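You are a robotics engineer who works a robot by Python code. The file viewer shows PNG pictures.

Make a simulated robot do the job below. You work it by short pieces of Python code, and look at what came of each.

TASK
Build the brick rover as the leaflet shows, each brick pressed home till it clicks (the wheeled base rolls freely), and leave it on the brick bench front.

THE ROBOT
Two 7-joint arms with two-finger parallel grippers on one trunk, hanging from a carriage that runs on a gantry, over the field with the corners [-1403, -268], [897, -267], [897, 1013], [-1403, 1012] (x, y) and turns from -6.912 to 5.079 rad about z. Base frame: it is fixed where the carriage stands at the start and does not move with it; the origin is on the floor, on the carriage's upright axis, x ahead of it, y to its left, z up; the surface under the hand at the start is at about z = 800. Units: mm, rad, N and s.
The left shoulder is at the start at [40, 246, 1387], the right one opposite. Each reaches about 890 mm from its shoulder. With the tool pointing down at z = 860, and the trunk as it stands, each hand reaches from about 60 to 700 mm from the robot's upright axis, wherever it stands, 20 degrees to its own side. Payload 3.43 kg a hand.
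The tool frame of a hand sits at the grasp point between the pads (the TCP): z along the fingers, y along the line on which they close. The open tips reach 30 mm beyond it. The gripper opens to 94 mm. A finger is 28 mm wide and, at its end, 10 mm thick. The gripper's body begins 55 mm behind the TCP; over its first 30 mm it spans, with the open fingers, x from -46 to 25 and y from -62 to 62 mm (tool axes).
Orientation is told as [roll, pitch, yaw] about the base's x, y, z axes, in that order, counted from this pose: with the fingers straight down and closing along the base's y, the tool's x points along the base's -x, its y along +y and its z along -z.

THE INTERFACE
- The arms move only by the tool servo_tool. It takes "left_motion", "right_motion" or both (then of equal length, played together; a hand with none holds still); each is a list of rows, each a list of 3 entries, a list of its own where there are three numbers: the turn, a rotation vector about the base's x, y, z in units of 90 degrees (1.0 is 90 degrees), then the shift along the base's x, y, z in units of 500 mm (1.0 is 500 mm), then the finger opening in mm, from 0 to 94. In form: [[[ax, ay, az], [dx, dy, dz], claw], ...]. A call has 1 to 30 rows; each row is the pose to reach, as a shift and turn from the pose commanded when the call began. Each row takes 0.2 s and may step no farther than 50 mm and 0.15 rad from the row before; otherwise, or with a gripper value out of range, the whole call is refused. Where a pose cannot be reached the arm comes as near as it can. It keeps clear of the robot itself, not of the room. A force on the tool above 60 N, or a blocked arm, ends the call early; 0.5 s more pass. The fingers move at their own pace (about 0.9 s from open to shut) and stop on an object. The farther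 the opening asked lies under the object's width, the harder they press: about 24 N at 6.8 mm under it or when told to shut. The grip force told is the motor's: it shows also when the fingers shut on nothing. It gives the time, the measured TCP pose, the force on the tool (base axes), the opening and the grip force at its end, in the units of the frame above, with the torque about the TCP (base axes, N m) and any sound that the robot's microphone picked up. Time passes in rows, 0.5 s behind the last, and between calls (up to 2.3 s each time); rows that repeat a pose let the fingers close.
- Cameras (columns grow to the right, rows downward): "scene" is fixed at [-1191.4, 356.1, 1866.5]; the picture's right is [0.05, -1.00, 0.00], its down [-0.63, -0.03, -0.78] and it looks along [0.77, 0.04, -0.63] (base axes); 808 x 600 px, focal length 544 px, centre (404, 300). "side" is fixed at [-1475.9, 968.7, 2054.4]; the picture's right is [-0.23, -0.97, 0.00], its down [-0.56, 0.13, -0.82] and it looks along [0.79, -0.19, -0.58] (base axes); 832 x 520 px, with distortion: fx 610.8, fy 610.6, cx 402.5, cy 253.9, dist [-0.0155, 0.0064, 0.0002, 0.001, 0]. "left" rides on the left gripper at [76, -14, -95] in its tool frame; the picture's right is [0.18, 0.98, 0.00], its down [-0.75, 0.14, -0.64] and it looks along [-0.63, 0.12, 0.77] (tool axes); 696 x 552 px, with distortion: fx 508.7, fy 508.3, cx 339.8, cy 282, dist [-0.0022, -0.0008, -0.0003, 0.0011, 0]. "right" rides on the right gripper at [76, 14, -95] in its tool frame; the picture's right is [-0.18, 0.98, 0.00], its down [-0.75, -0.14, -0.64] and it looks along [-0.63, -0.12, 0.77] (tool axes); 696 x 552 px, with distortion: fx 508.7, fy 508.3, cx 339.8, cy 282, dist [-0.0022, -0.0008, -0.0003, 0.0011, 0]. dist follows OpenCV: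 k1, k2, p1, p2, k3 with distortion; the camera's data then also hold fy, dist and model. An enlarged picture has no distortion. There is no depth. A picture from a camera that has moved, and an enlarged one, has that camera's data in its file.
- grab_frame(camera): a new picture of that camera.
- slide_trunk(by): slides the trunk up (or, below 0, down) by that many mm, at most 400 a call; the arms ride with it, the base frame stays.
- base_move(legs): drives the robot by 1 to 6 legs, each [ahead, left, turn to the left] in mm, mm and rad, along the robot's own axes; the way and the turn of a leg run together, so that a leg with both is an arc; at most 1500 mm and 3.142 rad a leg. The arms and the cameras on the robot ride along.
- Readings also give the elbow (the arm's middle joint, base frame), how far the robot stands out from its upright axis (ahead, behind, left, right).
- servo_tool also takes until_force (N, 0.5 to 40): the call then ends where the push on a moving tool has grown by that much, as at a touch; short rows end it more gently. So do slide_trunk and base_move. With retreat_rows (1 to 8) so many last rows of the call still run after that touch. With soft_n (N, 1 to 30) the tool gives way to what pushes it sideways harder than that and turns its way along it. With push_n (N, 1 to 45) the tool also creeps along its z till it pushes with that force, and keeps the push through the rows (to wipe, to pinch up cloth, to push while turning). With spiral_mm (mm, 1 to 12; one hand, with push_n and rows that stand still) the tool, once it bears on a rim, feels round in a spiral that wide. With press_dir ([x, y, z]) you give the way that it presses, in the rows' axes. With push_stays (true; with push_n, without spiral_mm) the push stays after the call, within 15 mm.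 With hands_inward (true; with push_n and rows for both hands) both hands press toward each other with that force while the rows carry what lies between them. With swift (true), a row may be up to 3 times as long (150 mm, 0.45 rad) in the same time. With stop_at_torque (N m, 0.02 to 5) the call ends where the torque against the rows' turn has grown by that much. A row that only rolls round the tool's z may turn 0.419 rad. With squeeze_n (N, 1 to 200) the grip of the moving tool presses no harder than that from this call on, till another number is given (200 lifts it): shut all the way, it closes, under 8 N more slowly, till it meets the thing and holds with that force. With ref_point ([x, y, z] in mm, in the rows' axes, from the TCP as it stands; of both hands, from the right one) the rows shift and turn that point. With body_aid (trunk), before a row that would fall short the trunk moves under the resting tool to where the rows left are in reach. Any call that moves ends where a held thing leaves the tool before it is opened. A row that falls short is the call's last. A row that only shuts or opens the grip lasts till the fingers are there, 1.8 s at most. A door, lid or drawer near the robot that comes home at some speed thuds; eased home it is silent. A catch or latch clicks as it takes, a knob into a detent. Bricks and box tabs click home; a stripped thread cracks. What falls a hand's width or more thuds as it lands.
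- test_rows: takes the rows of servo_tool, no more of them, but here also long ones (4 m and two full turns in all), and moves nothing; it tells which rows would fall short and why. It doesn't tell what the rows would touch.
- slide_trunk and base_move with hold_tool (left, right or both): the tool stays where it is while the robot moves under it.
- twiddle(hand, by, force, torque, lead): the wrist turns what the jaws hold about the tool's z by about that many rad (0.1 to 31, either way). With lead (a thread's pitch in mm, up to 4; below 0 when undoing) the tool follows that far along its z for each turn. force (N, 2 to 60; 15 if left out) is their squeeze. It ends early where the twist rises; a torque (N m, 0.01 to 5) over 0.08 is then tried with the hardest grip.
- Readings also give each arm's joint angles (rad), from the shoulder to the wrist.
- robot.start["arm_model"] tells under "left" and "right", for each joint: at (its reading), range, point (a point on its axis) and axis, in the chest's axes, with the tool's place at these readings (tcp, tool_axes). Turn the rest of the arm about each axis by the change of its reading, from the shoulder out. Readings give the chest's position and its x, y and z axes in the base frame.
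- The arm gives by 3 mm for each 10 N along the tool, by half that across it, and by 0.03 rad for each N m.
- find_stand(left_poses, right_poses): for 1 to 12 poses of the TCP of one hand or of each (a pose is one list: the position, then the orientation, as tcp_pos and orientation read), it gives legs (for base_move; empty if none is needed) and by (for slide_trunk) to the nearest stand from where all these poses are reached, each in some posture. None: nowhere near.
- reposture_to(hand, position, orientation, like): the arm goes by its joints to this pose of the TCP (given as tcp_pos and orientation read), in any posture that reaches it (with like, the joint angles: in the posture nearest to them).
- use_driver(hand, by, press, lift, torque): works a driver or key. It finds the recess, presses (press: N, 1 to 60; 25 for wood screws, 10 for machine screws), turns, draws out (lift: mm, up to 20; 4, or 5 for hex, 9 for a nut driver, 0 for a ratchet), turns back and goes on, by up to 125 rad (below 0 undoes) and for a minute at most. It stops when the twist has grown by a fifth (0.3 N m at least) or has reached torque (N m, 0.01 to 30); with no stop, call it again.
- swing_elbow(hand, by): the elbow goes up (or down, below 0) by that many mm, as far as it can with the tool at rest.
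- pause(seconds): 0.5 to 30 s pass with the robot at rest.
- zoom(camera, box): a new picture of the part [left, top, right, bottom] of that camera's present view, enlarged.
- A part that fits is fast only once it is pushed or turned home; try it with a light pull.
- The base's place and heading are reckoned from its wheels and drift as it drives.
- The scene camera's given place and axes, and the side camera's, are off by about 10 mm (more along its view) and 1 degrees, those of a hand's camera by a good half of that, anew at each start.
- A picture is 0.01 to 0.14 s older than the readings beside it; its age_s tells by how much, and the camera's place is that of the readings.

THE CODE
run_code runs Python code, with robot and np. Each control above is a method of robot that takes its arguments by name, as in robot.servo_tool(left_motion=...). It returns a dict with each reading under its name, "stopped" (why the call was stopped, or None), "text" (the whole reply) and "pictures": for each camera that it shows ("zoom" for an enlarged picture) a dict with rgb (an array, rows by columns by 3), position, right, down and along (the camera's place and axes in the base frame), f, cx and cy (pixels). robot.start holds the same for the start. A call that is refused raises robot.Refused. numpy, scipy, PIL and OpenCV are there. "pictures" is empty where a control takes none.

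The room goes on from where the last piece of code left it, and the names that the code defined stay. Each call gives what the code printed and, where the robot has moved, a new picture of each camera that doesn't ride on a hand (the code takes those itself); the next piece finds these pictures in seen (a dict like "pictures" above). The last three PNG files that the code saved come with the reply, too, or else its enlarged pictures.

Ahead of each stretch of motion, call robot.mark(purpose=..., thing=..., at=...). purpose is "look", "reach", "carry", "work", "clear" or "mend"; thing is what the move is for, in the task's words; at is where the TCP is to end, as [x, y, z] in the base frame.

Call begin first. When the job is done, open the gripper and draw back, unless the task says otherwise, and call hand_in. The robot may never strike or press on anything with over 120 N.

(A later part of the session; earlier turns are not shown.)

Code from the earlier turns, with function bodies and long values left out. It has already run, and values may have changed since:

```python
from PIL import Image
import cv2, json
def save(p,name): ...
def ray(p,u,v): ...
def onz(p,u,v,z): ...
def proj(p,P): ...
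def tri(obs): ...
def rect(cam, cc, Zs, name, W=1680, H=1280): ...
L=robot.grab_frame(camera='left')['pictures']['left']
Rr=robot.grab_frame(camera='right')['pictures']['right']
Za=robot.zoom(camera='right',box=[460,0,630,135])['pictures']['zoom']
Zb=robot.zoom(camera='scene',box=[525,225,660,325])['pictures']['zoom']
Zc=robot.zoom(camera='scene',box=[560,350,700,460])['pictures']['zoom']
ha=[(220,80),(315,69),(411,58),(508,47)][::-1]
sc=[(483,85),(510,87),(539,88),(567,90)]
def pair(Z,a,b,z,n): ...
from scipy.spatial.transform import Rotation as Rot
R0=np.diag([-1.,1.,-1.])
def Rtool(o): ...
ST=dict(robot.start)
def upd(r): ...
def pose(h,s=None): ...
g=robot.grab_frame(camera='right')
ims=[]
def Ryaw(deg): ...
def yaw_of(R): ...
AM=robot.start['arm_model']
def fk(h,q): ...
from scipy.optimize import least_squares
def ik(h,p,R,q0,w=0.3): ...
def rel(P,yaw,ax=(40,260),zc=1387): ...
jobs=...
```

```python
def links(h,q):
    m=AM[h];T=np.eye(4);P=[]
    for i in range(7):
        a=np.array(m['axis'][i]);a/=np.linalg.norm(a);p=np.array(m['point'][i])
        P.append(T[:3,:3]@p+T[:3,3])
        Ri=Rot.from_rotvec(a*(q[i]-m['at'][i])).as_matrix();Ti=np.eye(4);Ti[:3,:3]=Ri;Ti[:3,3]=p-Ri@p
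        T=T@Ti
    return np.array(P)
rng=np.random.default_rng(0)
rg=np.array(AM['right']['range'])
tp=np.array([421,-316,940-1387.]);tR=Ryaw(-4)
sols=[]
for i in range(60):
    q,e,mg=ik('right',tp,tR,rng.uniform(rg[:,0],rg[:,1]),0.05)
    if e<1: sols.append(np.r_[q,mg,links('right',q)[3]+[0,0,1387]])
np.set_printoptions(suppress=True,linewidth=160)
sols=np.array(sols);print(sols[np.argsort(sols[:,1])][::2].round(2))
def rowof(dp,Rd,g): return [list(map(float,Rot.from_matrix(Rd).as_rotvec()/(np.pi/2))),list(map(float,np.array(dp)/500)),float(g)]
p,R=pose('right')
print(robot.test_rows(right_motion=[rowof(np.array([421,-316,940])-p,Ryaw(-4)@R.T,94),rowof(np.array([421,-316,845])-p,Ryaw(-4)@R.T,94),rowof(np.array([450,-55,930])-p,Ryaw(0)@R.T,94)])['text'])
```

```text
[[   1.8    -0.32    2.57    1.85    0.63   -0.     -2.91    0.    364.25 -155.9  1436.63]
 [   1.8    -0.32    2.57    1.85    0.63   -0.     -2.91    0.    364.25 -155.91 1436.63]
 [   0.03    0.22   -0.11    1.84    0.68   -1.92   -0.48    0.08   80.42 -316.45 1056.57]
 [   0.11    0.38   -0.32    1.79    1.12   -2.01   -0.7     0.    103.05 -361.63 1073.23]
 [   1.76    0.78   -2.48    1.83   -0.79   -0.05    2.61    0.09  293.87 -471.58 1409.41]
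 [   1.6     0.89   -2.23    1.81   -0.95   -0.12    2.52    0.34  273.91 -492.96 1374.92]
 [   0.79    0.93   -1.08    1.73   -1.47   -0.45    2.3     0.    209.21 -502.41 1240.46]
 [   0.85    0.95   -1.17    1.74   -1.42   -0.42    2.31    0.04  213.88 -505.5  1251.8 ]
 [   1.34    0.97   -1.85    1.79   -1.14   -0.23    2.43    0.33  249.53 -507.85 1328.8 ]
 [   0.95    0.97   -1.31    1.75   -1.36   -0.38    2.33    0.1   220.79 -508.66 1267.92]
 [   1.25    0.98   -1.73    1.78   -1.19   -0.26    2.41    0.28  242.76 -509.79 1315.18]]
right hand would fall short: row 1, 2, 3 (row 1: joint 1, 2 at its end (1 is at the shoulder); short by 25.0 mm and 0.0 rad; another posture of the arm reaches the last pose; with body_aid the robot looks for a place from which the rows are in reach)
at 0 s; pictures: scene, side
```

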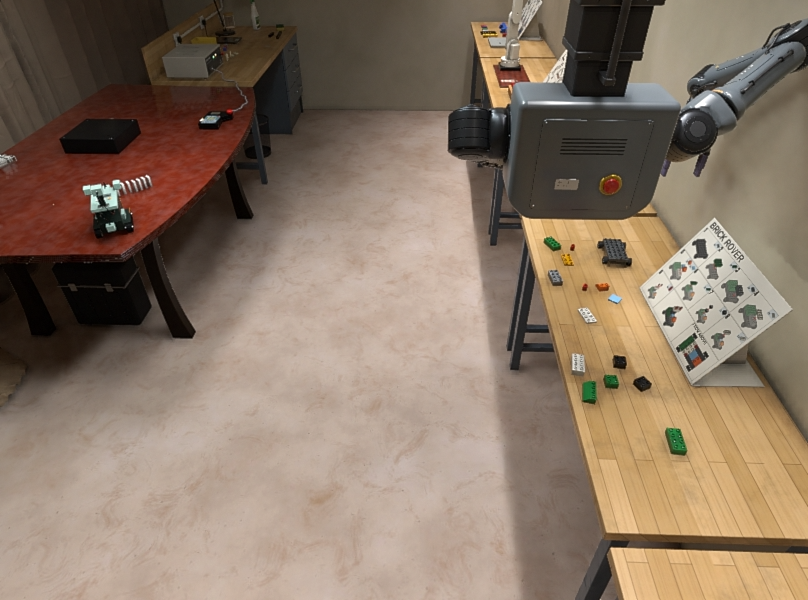

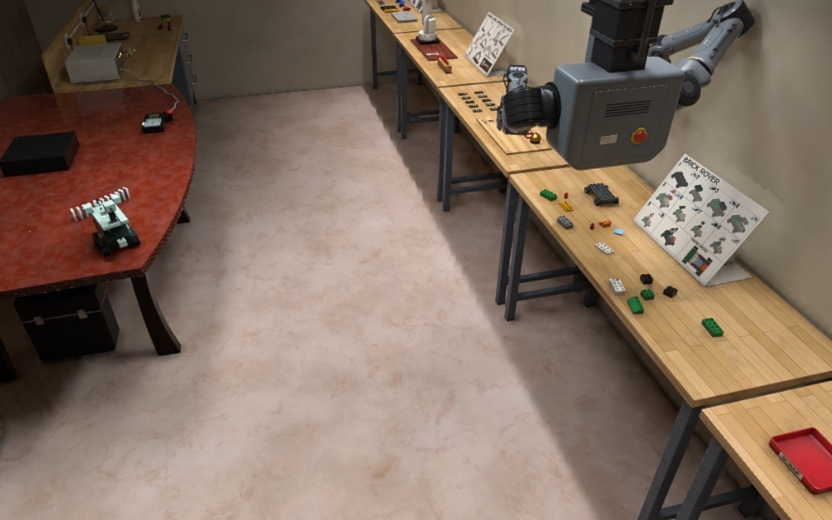

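```python
def rel2(P,yaw,st):
    Rz=Rot.from_euler('z',-st[2],degrees=True).as_matrix()
    return Rz@(np.array(P,float)-[st[0],st[1],st[3]]),Ryaw(yaw-st[2])
allp=[('base',(421,-316,845),-4),('baseh',(421,-316,920),-4),('g1',(462,-105,835),-65),('site',(-15,-190,865),-90),('sitefar',(-15,-240,885),-90),('grey',(263,-81,835),7),('wpl',(86,-148,831),14),('orange',(229,-233,835),12),('blue',(172,-259,831),-40),('red1',(441,-177,835),-70),('sitetop',(-15,-170,970),-90),
('g2',(-363,-264,835),-95),('g2h',(-363,-264,900),-95),('gs',(-220,-95,835),-101),('gsh',(-220,-95,900),-101),('b1',(-115,-197,835),-99),('b2',(-185,-238,835),-60),('white',(-125,-85,835),-100),('whiteh',(-125,-85,930),-100)]
def evalst(st,verbose=False,ps=allp):
    q0=np.array(AM['left']['at']);q0,_,_=ik('left',*rel2((-15,-190,865),-90,st),q0,1)
    out=[]
    for n,P,y in ps:
        q,e,mg=ik('left',*rel2(P,y,st),q0,1);out.append((n,e,mg))
        if verbose: print(n,q.round(2),round(e,1),round(mg,2))
    return out
import time;t=time.time()
for st in [(-196,200,-90,1387),(-196,140,-90,1387),(-150,140,-100,1387),(-150,200,-110,1387),(-100,200,-120,1387),(-180,120,-90,1350),(-120,180,-110,1350)]:
    o=evalst(st);print(st,[(n,round(e),round(m,2)) for n,e,m in o if m<0.15 or e>1])
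print(time.time()-t)
```

```text
(-196, 200, -90, 1387) [('sitetop', 0, np.float64(0.02)), ('g2', 11, np.float64(0.0)), ('g2h', 4, np.float64(0.0))]
(-196, 140, -90, 1387) [('sitetop', 0, np.float64(0.04)), ('g2', 0, np.float64(0.04)), ('g2h', 0, np.float64(0.04))]
(-150, 140, -100, 1387) [('grey', 0, np.float64(0.08)), ('sitetop', 0, np.float64(0.06)), ('g2', 0, np.float64(0.08)), ('g2h', 0, np.float64(0.06))]
(-150, 200, -110, 1387) [('grey', 0, np.float64(0.12)), ('sitetop', 0, np.float64(0.05))]
(-100, 200, -120, 1387) [('grey', 0, np.float64(0.0)), ('sitetop', 0, np.float64(0.07))]
(-180, 120, -90, 1350) [('sitetop', 8, np.float64(0.0)), ('g2', 0, np.float64(0.03)), ('g2h', 0, np.float64(0.02)), ('gsh', 0, np.float64(0.13)), ('whiteh', 0, np.float64(0.08))]
(-120, 180, -110, 1350) [('grey', 0, np.float64(0.13)), ('sitetop', 7, np.float64(0.0)), ('g2', 0, np.float64(0.14)), ('g2h', 0, np.float64(0.1)), ('gsh', 0, np.float64(0.12)), ('whiteh', 0, np.float64(0.06))]
19.178163766860962
at 0 s; pictures: none, as the robot has not moved
```

```python
def build(p0,y0,wps,rad=30,vmax=42,wmax=7.5,acc=14,vend=None):
    """wps: list of (pos,yaw). returns list of (pos,yaw,frac) at 0.2 s with eased speed and rounded corners"""
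    k=vmax/wmax
    P=[np.r_[p0,y0*k]]+[np.r_[np.array(w[0],float),w[1]*k] for w in wps]
    pts=[P[0]]
    for i in range(1,len(P)-1):
        a,b,c=P[i-1],P[i],P[i+1]
        r=rad[i-1] if hasattr(rad,'__len__') else rad
        la,lc=np.linalg.norm((b-a)[:3]),np.linalg.norm((c-b)[:3])
        fa=min(r/max(la,1e-6),0.5 if i>1 else 0.85);fc=min(r/max(lc,1e-6),0.5 if i<len(P)-2 else 0.85)
        A=b+(a-b)*fa;Cc=b+(c-b)*fc
        for t in np.linspace(0,1,15): pts.append((1-t)**2*A+2*t*(1-t)*b+t*t*Cc)
    pts.append(P[-1]);pts=np.array(pts)
    d=np.diff(pts,axis=0);ds=np.maximum(np.linalg.norm(d[:,:3],axis=1),np.abs(d[:,3]))+1e-9
    s=np.r_[0,np.cumsum(ds)];Lg=s[-1]
    ae=vend or acc
    for n in range(1,60):
        v=np.minimum(np.minimum(acc*(np.arange(n)+0.7),ae*(np.arange(n)[::-1]+0.6)),vmax)
        if v.sum()>=Lg: break
    sv=np.cumsum(v)*Lg/v.sum()
    out=np.array([np.interp(sv,s,pts[:,j]) for j in range(4)]).T
    return [(o[:3],o[3]/k,f) for o,f in zip(out,sv/Lg)]
def short(r,h='left'):
    print('t',r.get('t'),'stop',r.get('stopped'),'pos',r[h+'_tcp_pos'],'ori',r[h+'_orientation'],'F',r[h+'_wrist_force'],'T',r[h+'_ft_torque'],'grip',r[h+'_grip_width'],r[h+'_grip_force'],'q',r[h+'_joint angles'],'chest z',r['chest position'][2])
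    known=('t:','left_','right_','trunk travel','robot x','stands out','chest')
    for l in r['text'].split('\n'):
        if not l.startswith(known): print('  >',l)
def rows_for(wps,grip,h='left',cur=None,tilt=True,**kw):
    p0,R=cur if cur is not None else pose(h)
    y0=yaw_of(R)
    y0+=360*round((wps[0][1]-y0)/360)
    tl=Rot.from_matrix(Ryaw(y0)@R.T).as_rotvec() if tilt else np.zeros(3)
    rows=[]
    for p,y,f in build(p0,y0,wps,**kw):
        Rd=Rot.from_euler('z',y-y0,degrees=True)*Rot.from_rotvec(tl*f)
        rows.append(rowof(p-p0,Rd.as_matrix(),grip(f) if callable(grip) else grip))
    return rows
STAND=(-150,200,-108)
pr,Rr_=rel2((330,-170,1000),-30,STAND+(0,))
print(pr)
rows=rows_for([(pr,78)],94)
print(len(rows),robot.test_rows(left_motion=rows)['text'])
def legfor(d,th):
    if abs(th)<1e-6: return [float(d[0]),float(d[1]),0.]
    V=np.array([[np.sin(th),-(1-np.cos(th))],[1-np.cos(th),np.sin(th)]])/th
    a=np.linalg.solve(V,d);return [float(a[0]),float(a[1]),float(th)]
print(legfor([-150,200],-0.35))
```

```text
[ 203.56275373  570.84341574 1000.        ]
21 left hand would fall short: row 5, 6, 7, 8, 9, 10, 11, 12, 13, 14, 15, 16, 17, 18, 19, 20, 21 (row 5: joint 6 at its end (1 is at the shoulder); short by 15.0 mm and 0.035 rad; another posture of the arm reaches the last pose; with body_aid the robot looks for a place from which the rows are in reach)
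[-183.46561455152388, 171.70415273536517, -0.35]
at 0 s; pictures: scene, side
```

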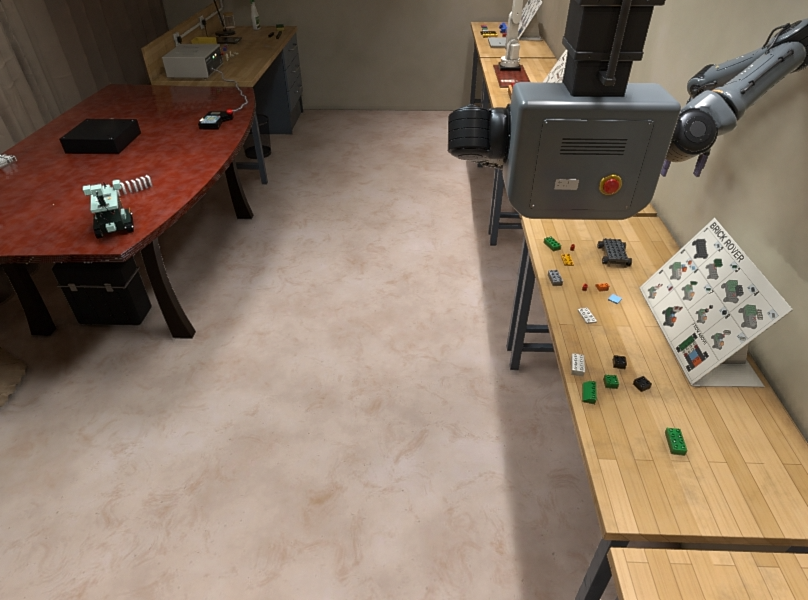

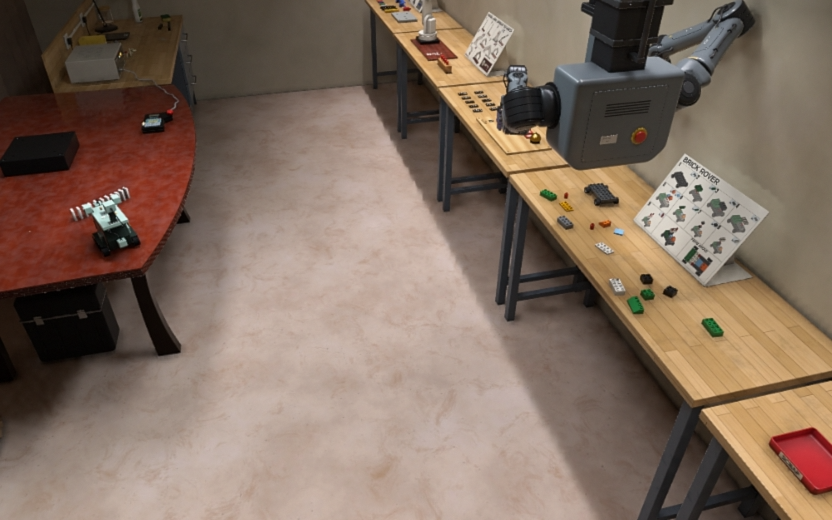

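```python
pr,_=rel2((350,-220,930),-20,STAND+(0,));print(pr)
rows=rows_for([((560,200,945),30),(pr,88)],lambda f:94-6*f,rad=150)
tx=robot.test_rows(left_motion=rows)['text'];print(len(rows),tx)
```

```text
[244.93523966 605.31539579 930.        ]
21 every row is in reach
at 0 s; pictures: scene, side
```

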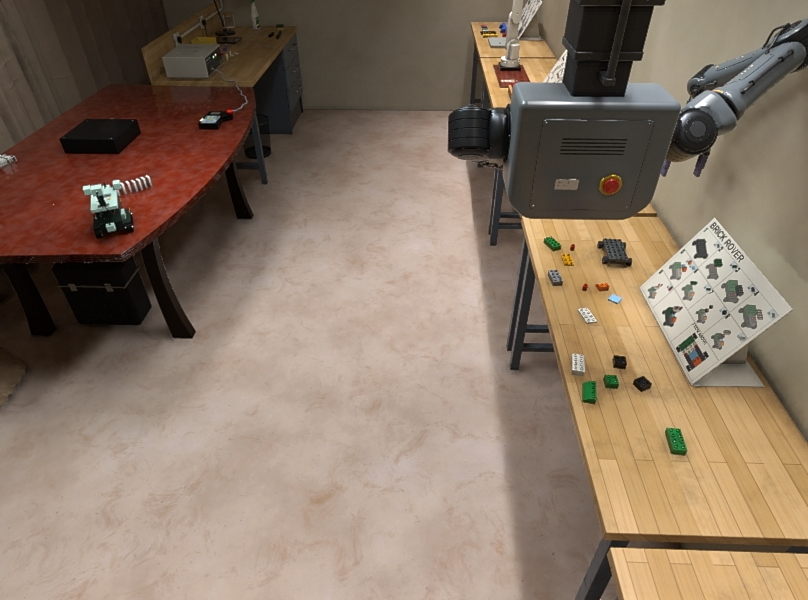

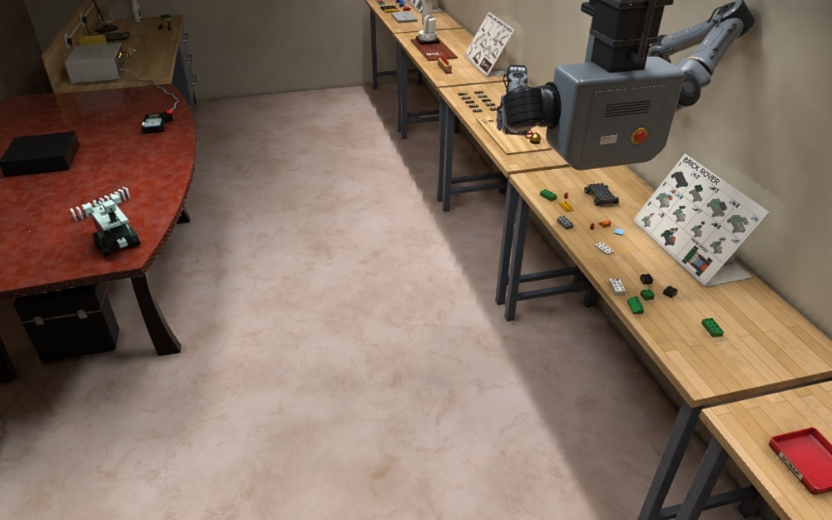

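```python
rows=rows_for([((560,200,945),30),(pr,88)],94,rad=150)
robot.mark(purpose='reach',thing='wheeled base',at=[float(x) for x in pr])
r=upd(robot.servo_tool(left_motion=rows));short(r)
assert r['stopped'] is None
robot.mark(purpose='reach',thing='wheeled base',at=[350,-220,930])
r=upd(robot.base_move(legs=[legfor([-150,200],-0.35),[0,0,float(np.radians(-108)+0.35)]]));short(r);print(r['robot x, y, heading'],r['right_tcp_pos'],r['chest position'])
G=robot.grab_frame(camera='left')['pictures']['left'];save(G,'h.png')
print({a:b for a,b in G.items() if a!='rgb'})
```

```text
t 4.6 stop None pos [244.5, 605.9, 930.8] ori [-0.006, -0.003, 1.533] F [-0.3, 0.3, 0.5] T [-0.02, 0.03, -0.01] grip 94.0 0.1 q [-0.042, 0.136, 0.895, 1.758, 0.436, -1.859, 0.216] chest z 1387.4
  > left joints allow a turn about the tool's z of: [0.0, -3.142]
t 10.3 stop None pos [335.5, -234.2, 931.1] ori [-0.004, 0.0, -0.38] F [0.2, 0.1, 0.7] T [-0.01, 0.02, -0.02] grip 94.0 0.1 q [-0.044, 0.136, 0.894, 1.758, 0.436, -1.857, 0.218] chest z 1387.9
[-151.8, 200.3, -1.914] [-738.7, -62.4, 1127.6] [-152.7, 199.3, 1387.9]
{'position': array([ 259.5, -219.2, 1025.9]), 'right': array([ 0.1936,  0.9811, -0.0038]), 'down': array([ 0.7513, -0.1457,  0.6437]), 'along': array([ 0.6309, -0.1275, -0.7653]), 'f': 508.7, 'cx': 339.8, 'cy': 282.0, 'fy': 508.3, 'dist': array([-0.0022, -0.0008, -0.0003,  0.0011,  0.    ]), 'model': 'radial', 'age_s': 0.133}
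at 10 s; pictures: scene, side, h.png
```

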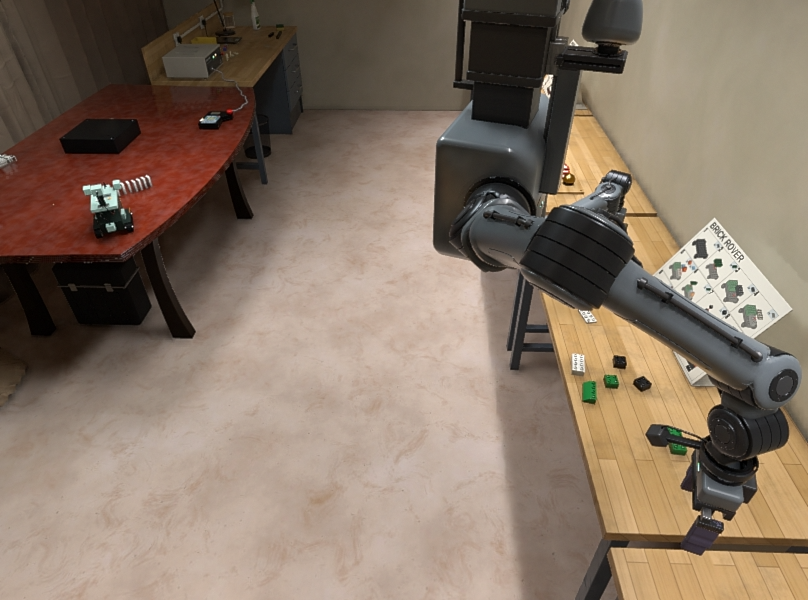

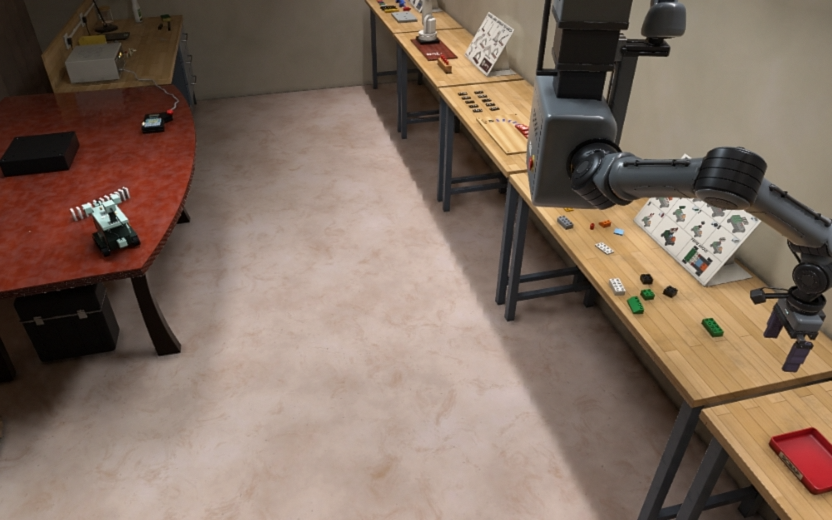

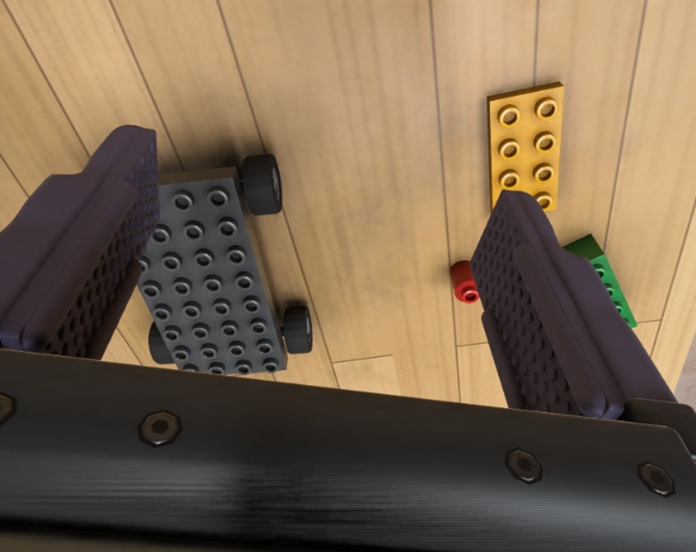

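```python
def zoom(box,cam='left'):
    return robot.zoom(camera=cam,box=[float(b) for b in box])['pictures']['zoom']
def show(ps,name,gam=0.7):
    ims=[np.asarray(p['rgb'] if isinstance(p,dict) else p) for p in ps]
    H=max(i.shape[0] for i in ims)
    ims=[np.pad(i,((0,H-i.shape[0]),(0,0),(0,0))) for i in ims]
    Image.fromarray((255*(np.hstack(ims)/255.)**gam).astype(np.uint8)).save(name)
V0=dict(full=G,st=dict(ST))
V0['b1']=zoom([130,140,320,290]);V0['b2']=zoom([130,240,320,390]);V0['y']=zoom([440,75,615,215])
V0['f1']=zoom([90,115,230,225]);V0['f2']=zoom([430,175,570,285])
show([V0['b1'],V0['b2']],'a.png');show([V0['y']],'b.png');show([V0['f1'],V0['f2']],'c.png',0.55)
for k in ('b1','y','f1','f2'): print({a:b for a,b in V0[k].items() if a in('f','cx','cy','position','along')},V0[k]['rgb'].shape)
```

```text
{'position': array([ 259.5, -219.2, 1025.9]), 'along': array([ 0.6309, -0.1275, -0.7653]), 'f': 1858.4, 'cx': 768.0, 'cy': 519.6} (549, 696, 3)
{'position': array([ 259.5, -219.2, 1025.9]), 'along': array([ 0.6309, -0.1275, -0.7653]), 'f': 1993.8, 'cx': -386.9, 'cy': 811.5} (549, 696, 3)
{'position': array([ 259.5, -219.2, 1025.9]), 'along': array([ 0.6309, -0.1275, -0.7653]), 'f': 2519.6, 'cx': 1240.2, 'cy': 830.3} (549, 696, 3)
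{'position': array([ 259.5, -219.2, 1025.9]), 'along': array([ 0.6309, -0.1275, -0.7653]), 'f': 2531.5, 'cx': -448.5, 'cy': 533.1} (549, 696, 3)
at 10 s; pictures: a.png, b.png, c.png
```

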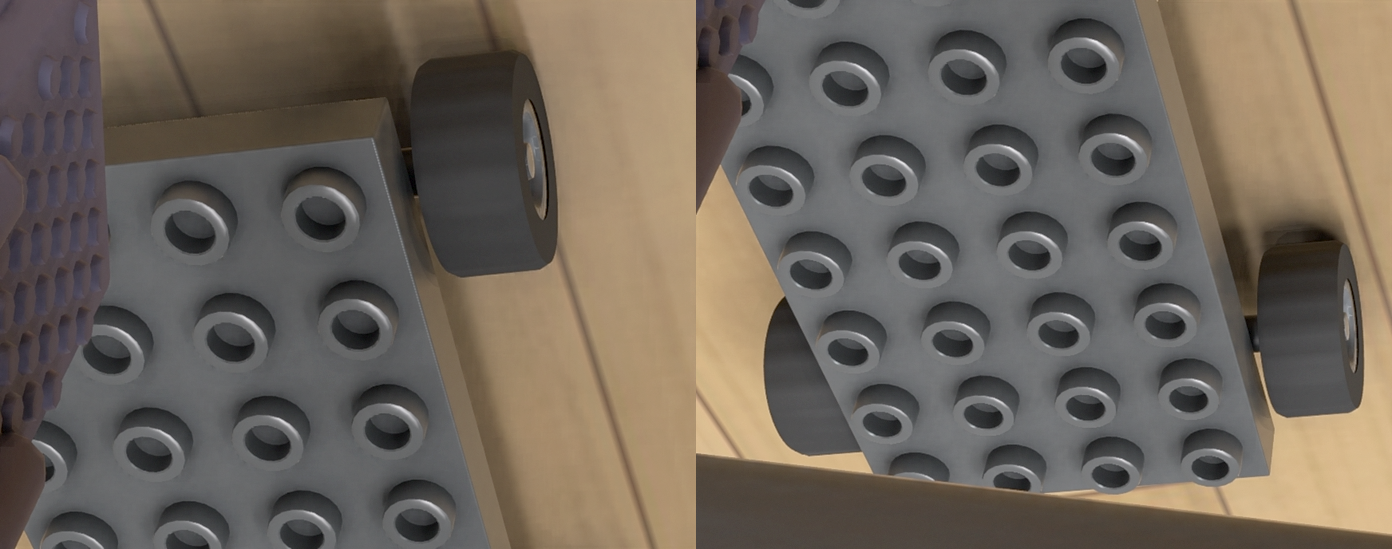

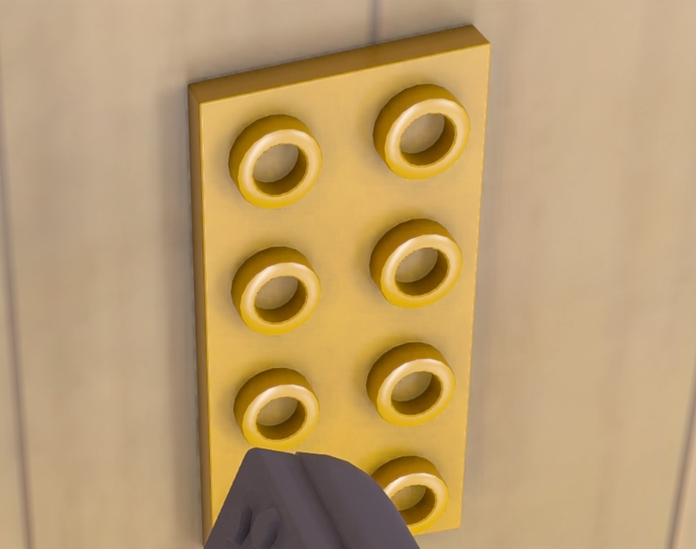

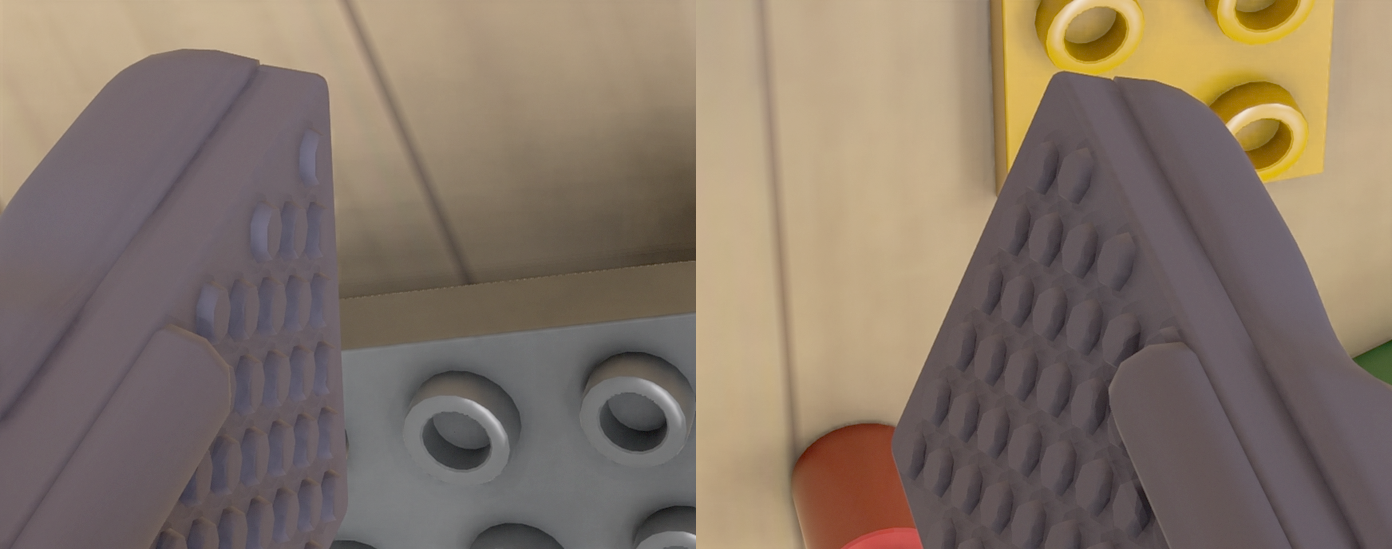

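```python
from scipy import ndimage as ndi
DIM=dict(p=16.0,ro=4.7,ri=3.0,sh=4.5,gap=0.1)
def SE(R=np.eye(3),t=(0,0,0)):
    T=np.eye(4);T[:3,:3]=R;T[:3,3]=t;return T
def Rz(d): return Rot.from_euler('z',d,degrees=True).as_matrix()
def ex(v): return SE(Rot.from_rotvec(v[3:6]).as_matrix(),v[:3])
def lg(T): return np.r_[T[:3,3],Rot.from_matrix(T[:3,:3]).as_rotvec()]
inv=np.linalg.inv
def ap(T,P): return np.asarray(P,float)@T[:3,:3].T+T[:3,3]
def camT(p):
    R=np.array([p['right'],p['down'],p['along']],float).T;U,_,Vt=np.linalg.svd(R);return SE(U@Vt,p['position'])
def boxplanes(lo,hi):
    N=np.r_[np.eye(3),-np.eye(3)];return N,np.r_[hi,-np.array(lo)]
def prism(cx,cy,r,z0,z1,n=12):
    a=np.arange(n)*2*np.pi/n;N=np.c_[np.cos(a),np.sin(a),0*a]
    return np.r_[N,[[0,0,1],[0,0,-1]]],np.r_[N@[cx,cy,0]+r,z1,-z0]
def model(kind,nx,ny,h,D=None,lip=3.4):
    """origin bottom centre; slope falls toward +x"""
    D=D or DIM;p=D['p'];a=nx*p/2-D['gap'];b=ny*p/2-D['gap']
    P=[];T=[];K=[];occ=[]
    def line(A,B,k,st=1.5):
        A=np.array(A,float);B=np.array(B,float);Ln=np.linalg.norm(B-A);n=max(2,int(round(Ln/st/4))*4)
        for t in (np.arange(n)+.5)/n: P.append(A+(B-A)*t);T.append((B-A)/Ln);K.append(k)
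    def circ(cx,cy,r,z,k,n=20):
        for t in np.arange(n)*2*np.pi/n: P.append([cx+r*np.cos(t),cy+r*np.sin(t),z]);T.append([-np.sin(t),np.cos(t),0]);K.append(k)
    studs=[((i-(nx-1)/2)*p,(j-(ny-1)/2)*p) for i in range(nx) for j in range(ny)]
    if kind=='tile': studs=[]
    if kind=='slope': studs=[s for s in studs if s[0]<0]
    if kind=='round':
        circ(0,0,a,h,0,48);circ(0,0,a,0,1,48);occ.append(prism(0,0,a*0.96,0,h,24))
    elif kind=='slope':
        prof=[(-a,0),(-a,h),(0,h),(a,lip),(a,0)]
        for i,(x,z) in enumerate(prof):
            line((x,-b,z),(x,b,z),0 if z>0 else 1);x2,z2=prof[(i+1)%5]
            for s in(-b,b): line((x,s,z),(x2,s,z2),1 if z+z2==0 else (5 if x==x2 else 0))
        N,d=boxplanes((-a,-b,0),(a,b,h));n=np.array([h-lip,0,a]);n=n/np.linalg.norm(n)
        occ.append((np.r_[N,[n]],np.r_[d,n[2]*h]))
    else:
        cs=[(-a,-b),(a,-b),(a,b),(-a,b)]
        for i in range(4):
            c,c2=cs[i],cs[(i+1)%4]
            line((*c,h),(*c2,h),0);line((*c,0),(*c2,0),1);line((*c,0),(*c,h),5)
        occ.append(boxplanes((-a,-b,0),(a,b,h)))
    for s in studs:
        circ(*s,D['ri'],h+D['sh'],2);circ(*s,D['ro'],h+D['sh'],3);circ(*s,D['ro'],h,4)
        occ.append(prism(*s,D['ro']*0.93,h,h+D['sh']-0.05))
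    return dict(P=np.array(P),T=np.array(T),K=np.array(K),occ=occ,h=h,studs=studs,a=a,b=b,kind=kind)
def hidden(o,P,occ,eps=0.35,infl=0.):
    d=P-o;Ln=np.linalg.norm(d,axis=1);hid=np.zeros(len(P),bool)
    for N,c in occ:
        den=d@N.T;num=(c+infl-N@o)[None,:]
        with np.errstate(divide='ignore',invalid='ignore'): t=num/den
        t0=np.where(den<0,t,-np.inf).max(1);t1=np.where(den>0,t,np.inf).min(1)
        t0=np.maximum(t0,0);t1=np.minimum(t1,1)
        hid|=((t1-t0)*Ln>eps)
    return hid
def finger_occ(w):
    o=[]
    for s in(-1,1):
        for (x,y0,y1,z0,z1) in ((14.5,0,11,-60,30.5),(16.5,-2,21,-60,12)):
            ys=sorted([s*(w/2+y0),s*(w/2+y1)]);o.append(boxplanes((-x,ys[0],z0),(x,ys[1],z1)))
    o.append(boxplanes((-46,-80,-90),(26,80,-53)))
    return o
def prep(z,sig=1.2):
    key='g%g'%sig
    if key not in z:
        I=np.sqrt(np.asarray(z['rgb'],np.float32)/255.)
        z[key]=(np.stack([ndi.gaussian_filter(I[...,c],sig,order=(0,1)) for c in range(3)],-1),np.stack([ndi.gaussian_filter(I[...,c],sig,order=(1,0)) for c in range(3)],-1))
    return z[key]
def pz(z,Pc): return np.c_[Pc[:,0]/Pc[:,2]*z['f']+z['cx'],Pc[:,1]/Pc[:,2]*z['f']+z['cy']]
def resp(z,uv,n,sig):
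    gx,gy=prep(z,sig);u=uv[...,0].astype(np.float32);v=uv[...,1].astype(np.float32)
    a=cv2.remap(gx,u,v,cv2.INTER_LINEAR);b=cv2.remap(gy,u,v,cv2.INTER_LINEAR)
    return np.linalg.norm(a*n[:,None,0:1]+b*n[:,None,1:2],axis=-1)
def visible(m,Tc,others,kinds=None):
    o=inv(Tc)[:3,3];vis=~hidden(o,m['P'],m['occ'])
    if kinds is not None: vis&=np.isin(m['K'],kinds)
    Pc=ap(Tc,m['P'])
    for To,occ,infl in others:
        Ti=inv(To);vis&=~hidden(Ti[:3,3],ap(Ti,Pc),occ,eps=0.3,infl=infl)
    return vis
def measure(zs,m,Tc,vis,win,thr=0.004):
    """edge search; returns idx, measured normalised point, normal"""
    Pc=ap(Tc,m['P']);Pt=ap(Tc,m['P']+0.1*m['T']);out=[];left=vis.copy()
    for z in zs:
        uv=pz(z,Pc);t=pz(z,Pt)-uv;tl=np.linalg.norm(t,axis=1);t/=tl[:,None]+1e-12;n=np.c_[-t[:,1],t[:,0]]
        H,W=z['rgb'].shape[:2];sc=z['f']/np.median(Pc[:,2]);w=max(2.5,win*sc)
        k=left&(uv[:,0]>w+3)&(uv[:,0]<W-w-4)&(uv[:,1]>w+3)&(uv[:,1]<H-w-4)
        if not k.any(): continue
        left&=~k;idx=np.where(k)[0];s=np.linspace(-w,w,int(4*w)+1)
        r=resp(z,uv[k][:,None,:]+s[None,:,None]*n[k][:,None,:],n[k],1.2)
        j=(r*np.exp(-0.5*(s/(0.9*w))**2)).argmax(1);ii=np.arange(len(j))
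        for _ in range(3):
            jm=np.clip(j-1,0,len(s)-1);jp=np.clip(j+1,0,len(s)-1)
            j=np.where(r[ii,jp]>r[ii,j],jp,np.where(r[ii,jm]>r[ii,j],jm,j))
        ok=(j>0)&(j<len(s)-1)&(r[ii,j]>thr);j=np.clip(j,1,len(s)-2)
        a,b,c=r[ii,j-1],r[ii,j],r[ii,j+1];ds=0.5*(a-c)/(a-2*b+c-1e-12)
        ss=s[j]+np.clip(ds,-1,1)*(s[1]-s[0]);q=uv[k]+ss[:,None]*n[k]
        q=(q-[z['cx'],z['cy']])/z['f']
        out.append(np.c_[idx,q,n[k],np.minimum(b/0.02,1)][ok])
    return np.concatenate(out) if out else np.zeros((0,6))
def eres(M,P,Tc):
    Pc=ap(Tc,P[M[:,0].astype(int)]);return ((Pc[:,:2]/Pc[:,2:]-M[:,1:3])*M[:,3:5]).sum(1)*Pc[:,2]
def fit(zs,m,T0,sig,others=(),wins=(1.5,1.0,0.6,0.35,0.25),kinds=None,Tprior=None):
    """T0: part in camera frame; sig: prior sigmas (x,y,z mm; rx,ry,rz rad) in the part's frame"""
    Tp=T0 if Tprior is None else Tprior
    v=lg(inv(Tp)@T0);sig=np.array(sig,float)
    for win in wins:
        Tc=Tp@ex(v);vis=visible(m,Tc,others,kinds);M=measure(zs,m,Tc,vis,win)
        c=max(0.05,win*0.25)
        def f(u):
            e=eres(M,m['P'],Tp@ex(u*sig));e=np.sign(e)*c*np.sqrt(np.log1p((e/c)**2))
            return np.r_[e*np.sqrt(M[:,5])/0.25,u]
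        s=least_squares(f,v/sig,method='lm');v=s.x*sig
    e=eres(M,m['P'],Tp@ex(v));cov=np.sqrt(np.diag(inv(s.jac.T@s.jac)))*sig
    return Tp@ex(v),dict(M=M,n=len(M),nv=int(vis.sum()),med=float(np.median(np.abs(e))),inl=float((np.abs(e)<0.1).mean()),sd=cov,v=v,vis=vis,e=e)
def coarse(zs,m,T0,others=(),rx=6,ry=6,ra=6,st=0.8,sa=2,kinds=(0,2,3,5)):
    vis=visible(m,T0,others,kinds);P=m['P'][vis];Tn=m['T'][vis]
    if len(P)>350: k=np.linspace(0,len(P)-1,350).astype(int);P=P[k];Tn=Tn[k]
    gx,gy=np.meshgrid(np.arange(-rx,rx+1e-6,st),np.arange(-ry,ry+1e-6,st));off=np.c_[gx.ravel(),gy.ravel(),0*gx.ravel()]@T0[:3,:3].T
    best=(-1,None)
    for a in np.arange(-ra,ra+1e-6,sa):
        Ta=T0@SE(Rz(a));Pc=ap(Ta,P);Pt=ap(Ta,P+0.1*Tn);sc=np.zeros((len(P),len(off)))
        for z in zs:
            t=pz(z,Pt)-pz(z,Pc);t/=np.linalg.norm(t,axis=1)[:,None];n=np.c_[-t[:,1],t[:,0]]
            uv=pz(z,(Pc[:,None,:]+off[None]).reshape(-1,3)).reshape(len(P),-1,2)
            sg=float(round(max(1.5,0.3*z['f']/np.median(Pc[:,2]))))
            sc=np.maximum(sc,np.sqrt(resp(z,uv,n,sg)*sg))
        s=sc.mean(0);j=s.argmax()
        if s[j]>best[0]: Tb=Ta.copy();Tb[:3,3]+=off[j];best=(s[j],Tb)
    return best[1]
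def draw(z,items,gam=0.7):
    im=np.ascontiguousarray((255*(np.asarray(z['rgb'])/255.)**gam).astype(np.uint8))
    for m,Tc,vis,col in items:
        for u,v in pz(z,ap(Tc,m['P'][vis])):
            if 0<=u<im.shape[1] and 0<=v<im.shape[0]: cv2.circle(im,(int(round(u*8)),int(round(v*8))),10,col,-1,cv2.LINE_AA,3)
    return im
# nominal mount from readings so far
Ms=[inv(SE(pose('left',s)[1],pose('left',s)[0]))@camT(p) for s,p in((robot.start,L),(V0['st'],G))]
for M_ in Ms: print(M_.round(4))
M0=SE(Rot.from_matrix([m[:3,:3] for m in Ms]).mean().as_matrix(),(76,-14,-95))
# fingertip corners in normalised coordinates
fc=np.array([[(327-1240.2)/2519.6,(73-830.3)/2519.6],[(347-1240.2)/2519.6,(517-830.3)/2519.6],[(361+448.5)/2531.5,(69-533.1)/2531.5],[(196+448.5)/2531.5,(447-533.1)/2531.5]])
def fres(Mx,w,hw):
    P=np.array([[w,-hw,30],[-w,-hw,30],[w,hw,30],[-w,hw,30]]);Pc=ap(inv(Mx),P);return ((Pc[:,:2]/Pc[:,2:]-fc)*Pc[:,2:]).ravel()
s=least_squares(lambda u:np.r_[fres(M0@ex(u[:6]),u[6],u[7])/0.15,u[:3]/4,u[3:6]/0.008,(u[6]-13.5)/1,(u[7]-47)/0.7],np.r_[np.zeros(6),14,47])
print(s.x.round(4),s.fun.round(2));MC=M0@ex(s.x[:6]);print(MC.round(3))
```

```text
[[  0.1839  -0.7538  -0.6309  75.7892]
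 [  0.9829   0.1417   0.1172 -15.2804]
 [  0.0011  -0.6417   0.767  -95.4912]
 [  0.       0.       0.       1.    ]]
[[  0.1841  -0.7518  -0.6332  76.1423]
 [  0.9829   0.1408   0.1187 -14.6391]
 [ -0.0001  -0.6442   0.7648 -94.7422]
 [  0.       0.       0.       1.    ]]
[ 2.805   1.2949  1.1117  0.002   0.0028  0.0029 13.6621 47.0406] [-0.18  0.57  0.18 -0.52  0.62 -0.31 -0.6   0.28  0.7   0.32  0.28  0.25  0.35  0.37  0.16  0.06]
[[  0.184  -0.755  -0.63   74.839]
 [  0.983   0.139   0.12  -10.929]
 [ -0.004  -0.641   0.767 -94.98 ]
 [  0.      0.      0.      1.   ]]
at 10 s; pictures: none, as the robot has not moved
```

```python
def toolT(p): return camT(p)@inv(M0)
def camW(p): return toolT(p)@MC
def rayW(p,z,u,v):
    T=camW(p);d=T[:3,:3]@np.array([(u-z['cx'])/z['f'],(v-z['cy'])/z['f'],1]);return T[:3,3],d
def onzW(z,u,v,h):
    o,d=rayW(z,z,u,v);return o+d*(h-o[2])/d[2]
def pnp(z_uv,obj):
    n=np.array([[(u-z['cx'])/z['f'],(v-z['cy'])/z['f']] for z,u,v in z_uv])
    ok,rv,tv=cv2.solvePnP(np.array(obj,float),n,np.eye(3),None,flags=cv2.SOLVEPNP_SQPNP)
    return SE(cv2.Rodrigues(rv)[0],tv.ravel())
def desc(T): 
    e=Rot.from_matrix(T[:3,:3]).as_euler('xyz',degrees=True);return 'xyz %s rpy %s'%(T[:3,3].round(2),e.round(2))
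mb=model('box',8,4,9.6);my=model('box',4,2,6.4)
zt=14.1
Tb=pnp([(V0['b1'],320,215),(V0['b1'],190,229),(V0['b2'],1211-696,465),(V0['b2'],882-696,417),(V0['b2'],773-696,187)],[(-56,24,zt),(-56,8,zt),(56,24,zt),(40,-24,zt),(-8,-24,zt)])
Ty=pnp([(V0['y'],279,170),(V0['y'],428,139),(V0['y'],281,417),(V0['y'],416,392)],[(-24,-8,10.9),(-24,8,10.9),(8,-8,10.9),(8,8,10.9)])
fing=[(inv(MC),finger_occ(94),1.0)]
Tb,ib=fit([V0['b1'],V0['b2']],mb,Tb,[5,5,5,.1,.1,.1],fing)
Ty,iy=fit([V0['y']],my,Ty,[5,5,5,.1,.1,.1],fing)
for T,i in((Tb,ib),(Ty,iy)): print(desc(camW(G)@T),i['n'],i['nv'],i['med'],i['inl'],i['sd'].round(3))
show([draw(V0['b1'],[(mb,Tb,ib['vis'],(255,0,0))]),draw(V0['y'],[(my,Ty,iy['vis'],(255,0,0))])],'a.png',1)
```

```text
xyz [ 418.02 -319.67  818.99] rpy [ 0.   -0.2  -4.37] 1249 1296 0.07085225942214925 0.6429143314651722 [0.127 0.062 0.133 0.001 0.001 0.001]
xyz [ 388.13 -151.38  795.17] rpy [ 0.08 -0.81  0.96] 456 460 0.07245452407764844 0.631578947368421 [0.205 0.097 0.314 0.005 0.005 0.002]
at 10 s; pictures: a.png
```

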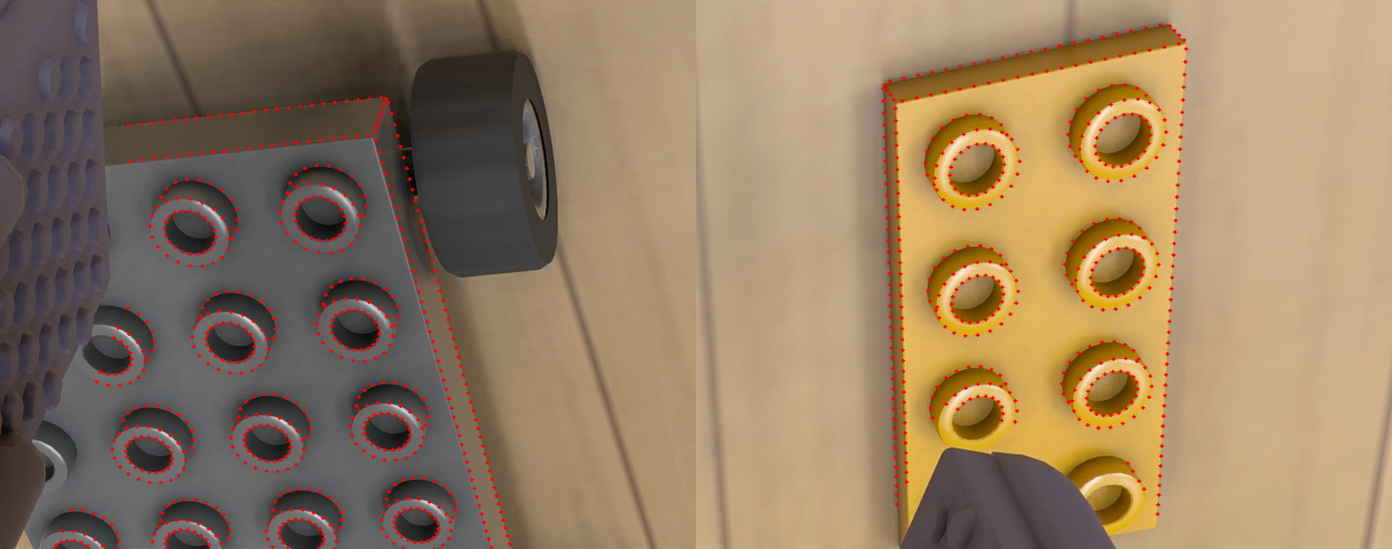

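```python
def fitdims(zs,kind,nx,ny,h,T,others):
    D=dict(DIM)
    for it in range(3):
        m=model(kind,nx,ny,h,D);T,i=fit(zs,m,T,[5,5,5,.1,.1,.1],others,wins=(0.4,0.3));M=i['M']
        def f(u):
            D2=dict(p=16.,ro=u[6],ri=u[7],sh=u[8],gap=u[9]);m2=model(kind,nx,ny,u[10],D2)
            return eres(M,m2['P'],T@ex(u[:6]))*np.sqrt(M[:,5])
        s=least_squares(f,np.r_[np.zeros(6),D['ro'],D['ri'],D['sh'],D['gap'],h],loss='cauchy',f_scale=0.06)
        D.update(ro=s.x[6],ri=s.x[7],sh=s.x[8],gap=s.x[9]);h=s.x[10];T=T@ex(s.x[:6])
    print(s.x[6:].round(3),np.median(np.abs(s.fun)).round(3));return T
Tb=fitdims([V0['b1'],V0['b2']],'box',8,4,9.6,Tb,fing);print(desc(camW(G)@Tb))
Ty=fitdims([V0['y']],'box',4,2,6.4,Ty,fing);print(desc(camW(G)@Ty))
print(desc(toolT(G)@SE(R0)))
```

```text
[4.626 2.934 4.165 0.274 9.999] 0.025
xyz [ 417.48 -319.29  819.49] rpy [ 0.05  0.03 -4.41]
Traceback (most recent call last):
  File "code16", line 13, in <module>
    Ty=fitdims([V0['y']],'box',4,2,6.4,Ty,fing);print(desc(camW(G)@Ty))
  File "code16", line 9, in fitdims
    s=least_squares(f,np.r_[np.zeros(6),D['ro'],D['ri'],D['sh'],D['gap'],h],loss='cauchy',f_scale=0.06)
  File "code16", line 8, in f
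    return eres(M,m2['P'],T@ex(u[:6]))*np.sqrt(M[:,5])
           ~~~~^^^^^^^^^^^^^^^^^^^^^^^
  File "code14", line 104, in eres
    Pc=ap(Tc,P[M[:,0].astype(int)]);return ((Pc[:,:2]/Pc[:,2:]-M[:,1:3])*M[:,3:5]).sum(1)*Pc[:,2]
             ~^^^^^^^^^^^^^^^^^^^^
IndexError: index 738 is out of bounds for axis 0 with size 736
at 10 s; pictures: none, as the robot has not moved
```

```python
def model(kind,nx,ny,h,D=None,lip=3.4):
    """origin bottom centre; slope falls toward +x"""
    D=D or DIM;p=D['p'];a=nx*p/2-D['gap'];b=ny*p/2-D['gap']
    P=[];T=[];K=[];occ=[]
    def line(A,B,k,n):
        A=np.array(A,float);B=np.array(B,float);Ln=np.linalg.norm(B-A)
        for t in (np.arange(n)+.5)/n: P.append(A+(B-A)*t);T.append((B-A)/Ln);K.append(k)
    def circ(cx,cy,r,z,k,n=20):
        for t in np.arange(n)*2*np.pi/n: P.append([cx+r*np.cos(t),cy+r*np.sin(t),z]);T.append([-np.sin(t),np.cos(t),0]);K.append(k)
    studs=[((i-(nx-1)/2)*p,(j-(ny-1)/2)*p) for i in range(nx) for j in range(ny)]
    if kind=='tile': studs=[]
    if kind=='slope': studs=[s for s in studs if s[0]<0]
    nv=14 if h>15 else 5
    if kind=='round':
        circ(0,0,a,h,0,48);circ(0,0,a,0,1,48);occ.append(prism(0,0,a*0.98,0,h,24))
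    elif kind=='slope':
        prof=[(-a,0),(-a,h),(D.get('kx',0),h),(a,lip),(a,0)]
        for i,(x,z) in enumerate(prof):
            line((x,-b,z),(x,b,z),0 if z>0 else 1,12*ny);x2,z2=prof[(i+1)%5]
            for s in(-b,b): line((x,s,z),(x2,s,z2),[5,0,0,5,1][i],[14,12,16,3,24][i])
        N,d=boxplanes((-a,-b,0),(a,b,h));n=np.array([h-lip,0,a-D.get('kx',0)]);n=n/np.linalg.norm(n)
        occ.append((np.r_[N,[n]],np.r_[d,n[2]*h+n[0]*D.get('kx',0)]))
    else:
        cs=[(-a,-b),(a,-b),(a,b),(-a,b)]
        for i in range(4):
            c,c2=cs[i],cs[(i+1)%4];n=12*(nx if i%2==0 else ny)
            line((*c,h),(*c2,h),0,n);line((*c,0),(*c2,0),1,n);line((*c,0),(*c,h),5,nv)
        occ.append(boxplanes((-a,-b,0),(a,b,h)))
    for s in studs:
        circ(*s,D['ri'],h+D['sh'],2);circ(*s,D['ro'],h+D['sh'],3);circ(*s,D['ro'],h,4)
        occ.append(prism(*s,D['ro']*0.93,h,h+D['sh']-0.05))
    return dict(P=np.array(P),T=np.array(T),K=np.array(K),occ=occ,h=h,studs=studs,a=a,b=b,kind=kind)
Ty=fitdims([V0['y']],'box',4,2,6.4,Ty,fing);print(desc(camW(G)@Ty))
print(desc(toolT(G)@SE(R0)))
def cur():
    g=robot.grab_frame(camera='left')['pictures']['left'];T=toolT(g);return T[:3,3],T[:3,:3]
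def test(rows):
    return robot.test_rows(left_motion=rows)['text']
print(test(rows_for([((417.5,-319.3,880),-4.4),((417.5,-319.3,849),-4.4),((417.5,-319.3,910),-4.4),((300,-230,925),-30),((-15,-190,900),-90)],94,cur=cur())))
```

```text
[4.679 3.015 4.088 0.311 6.286] 0.042
xyz [ 386.62 -152.17  798.01] rpy [-0.11  0.12  1.17]
xyz [ 335.3  -234.71  930.97] rpy [ -0.18  -0.09 -21.77]
every row is in reach
at 10 s; pictures: scene, side
```

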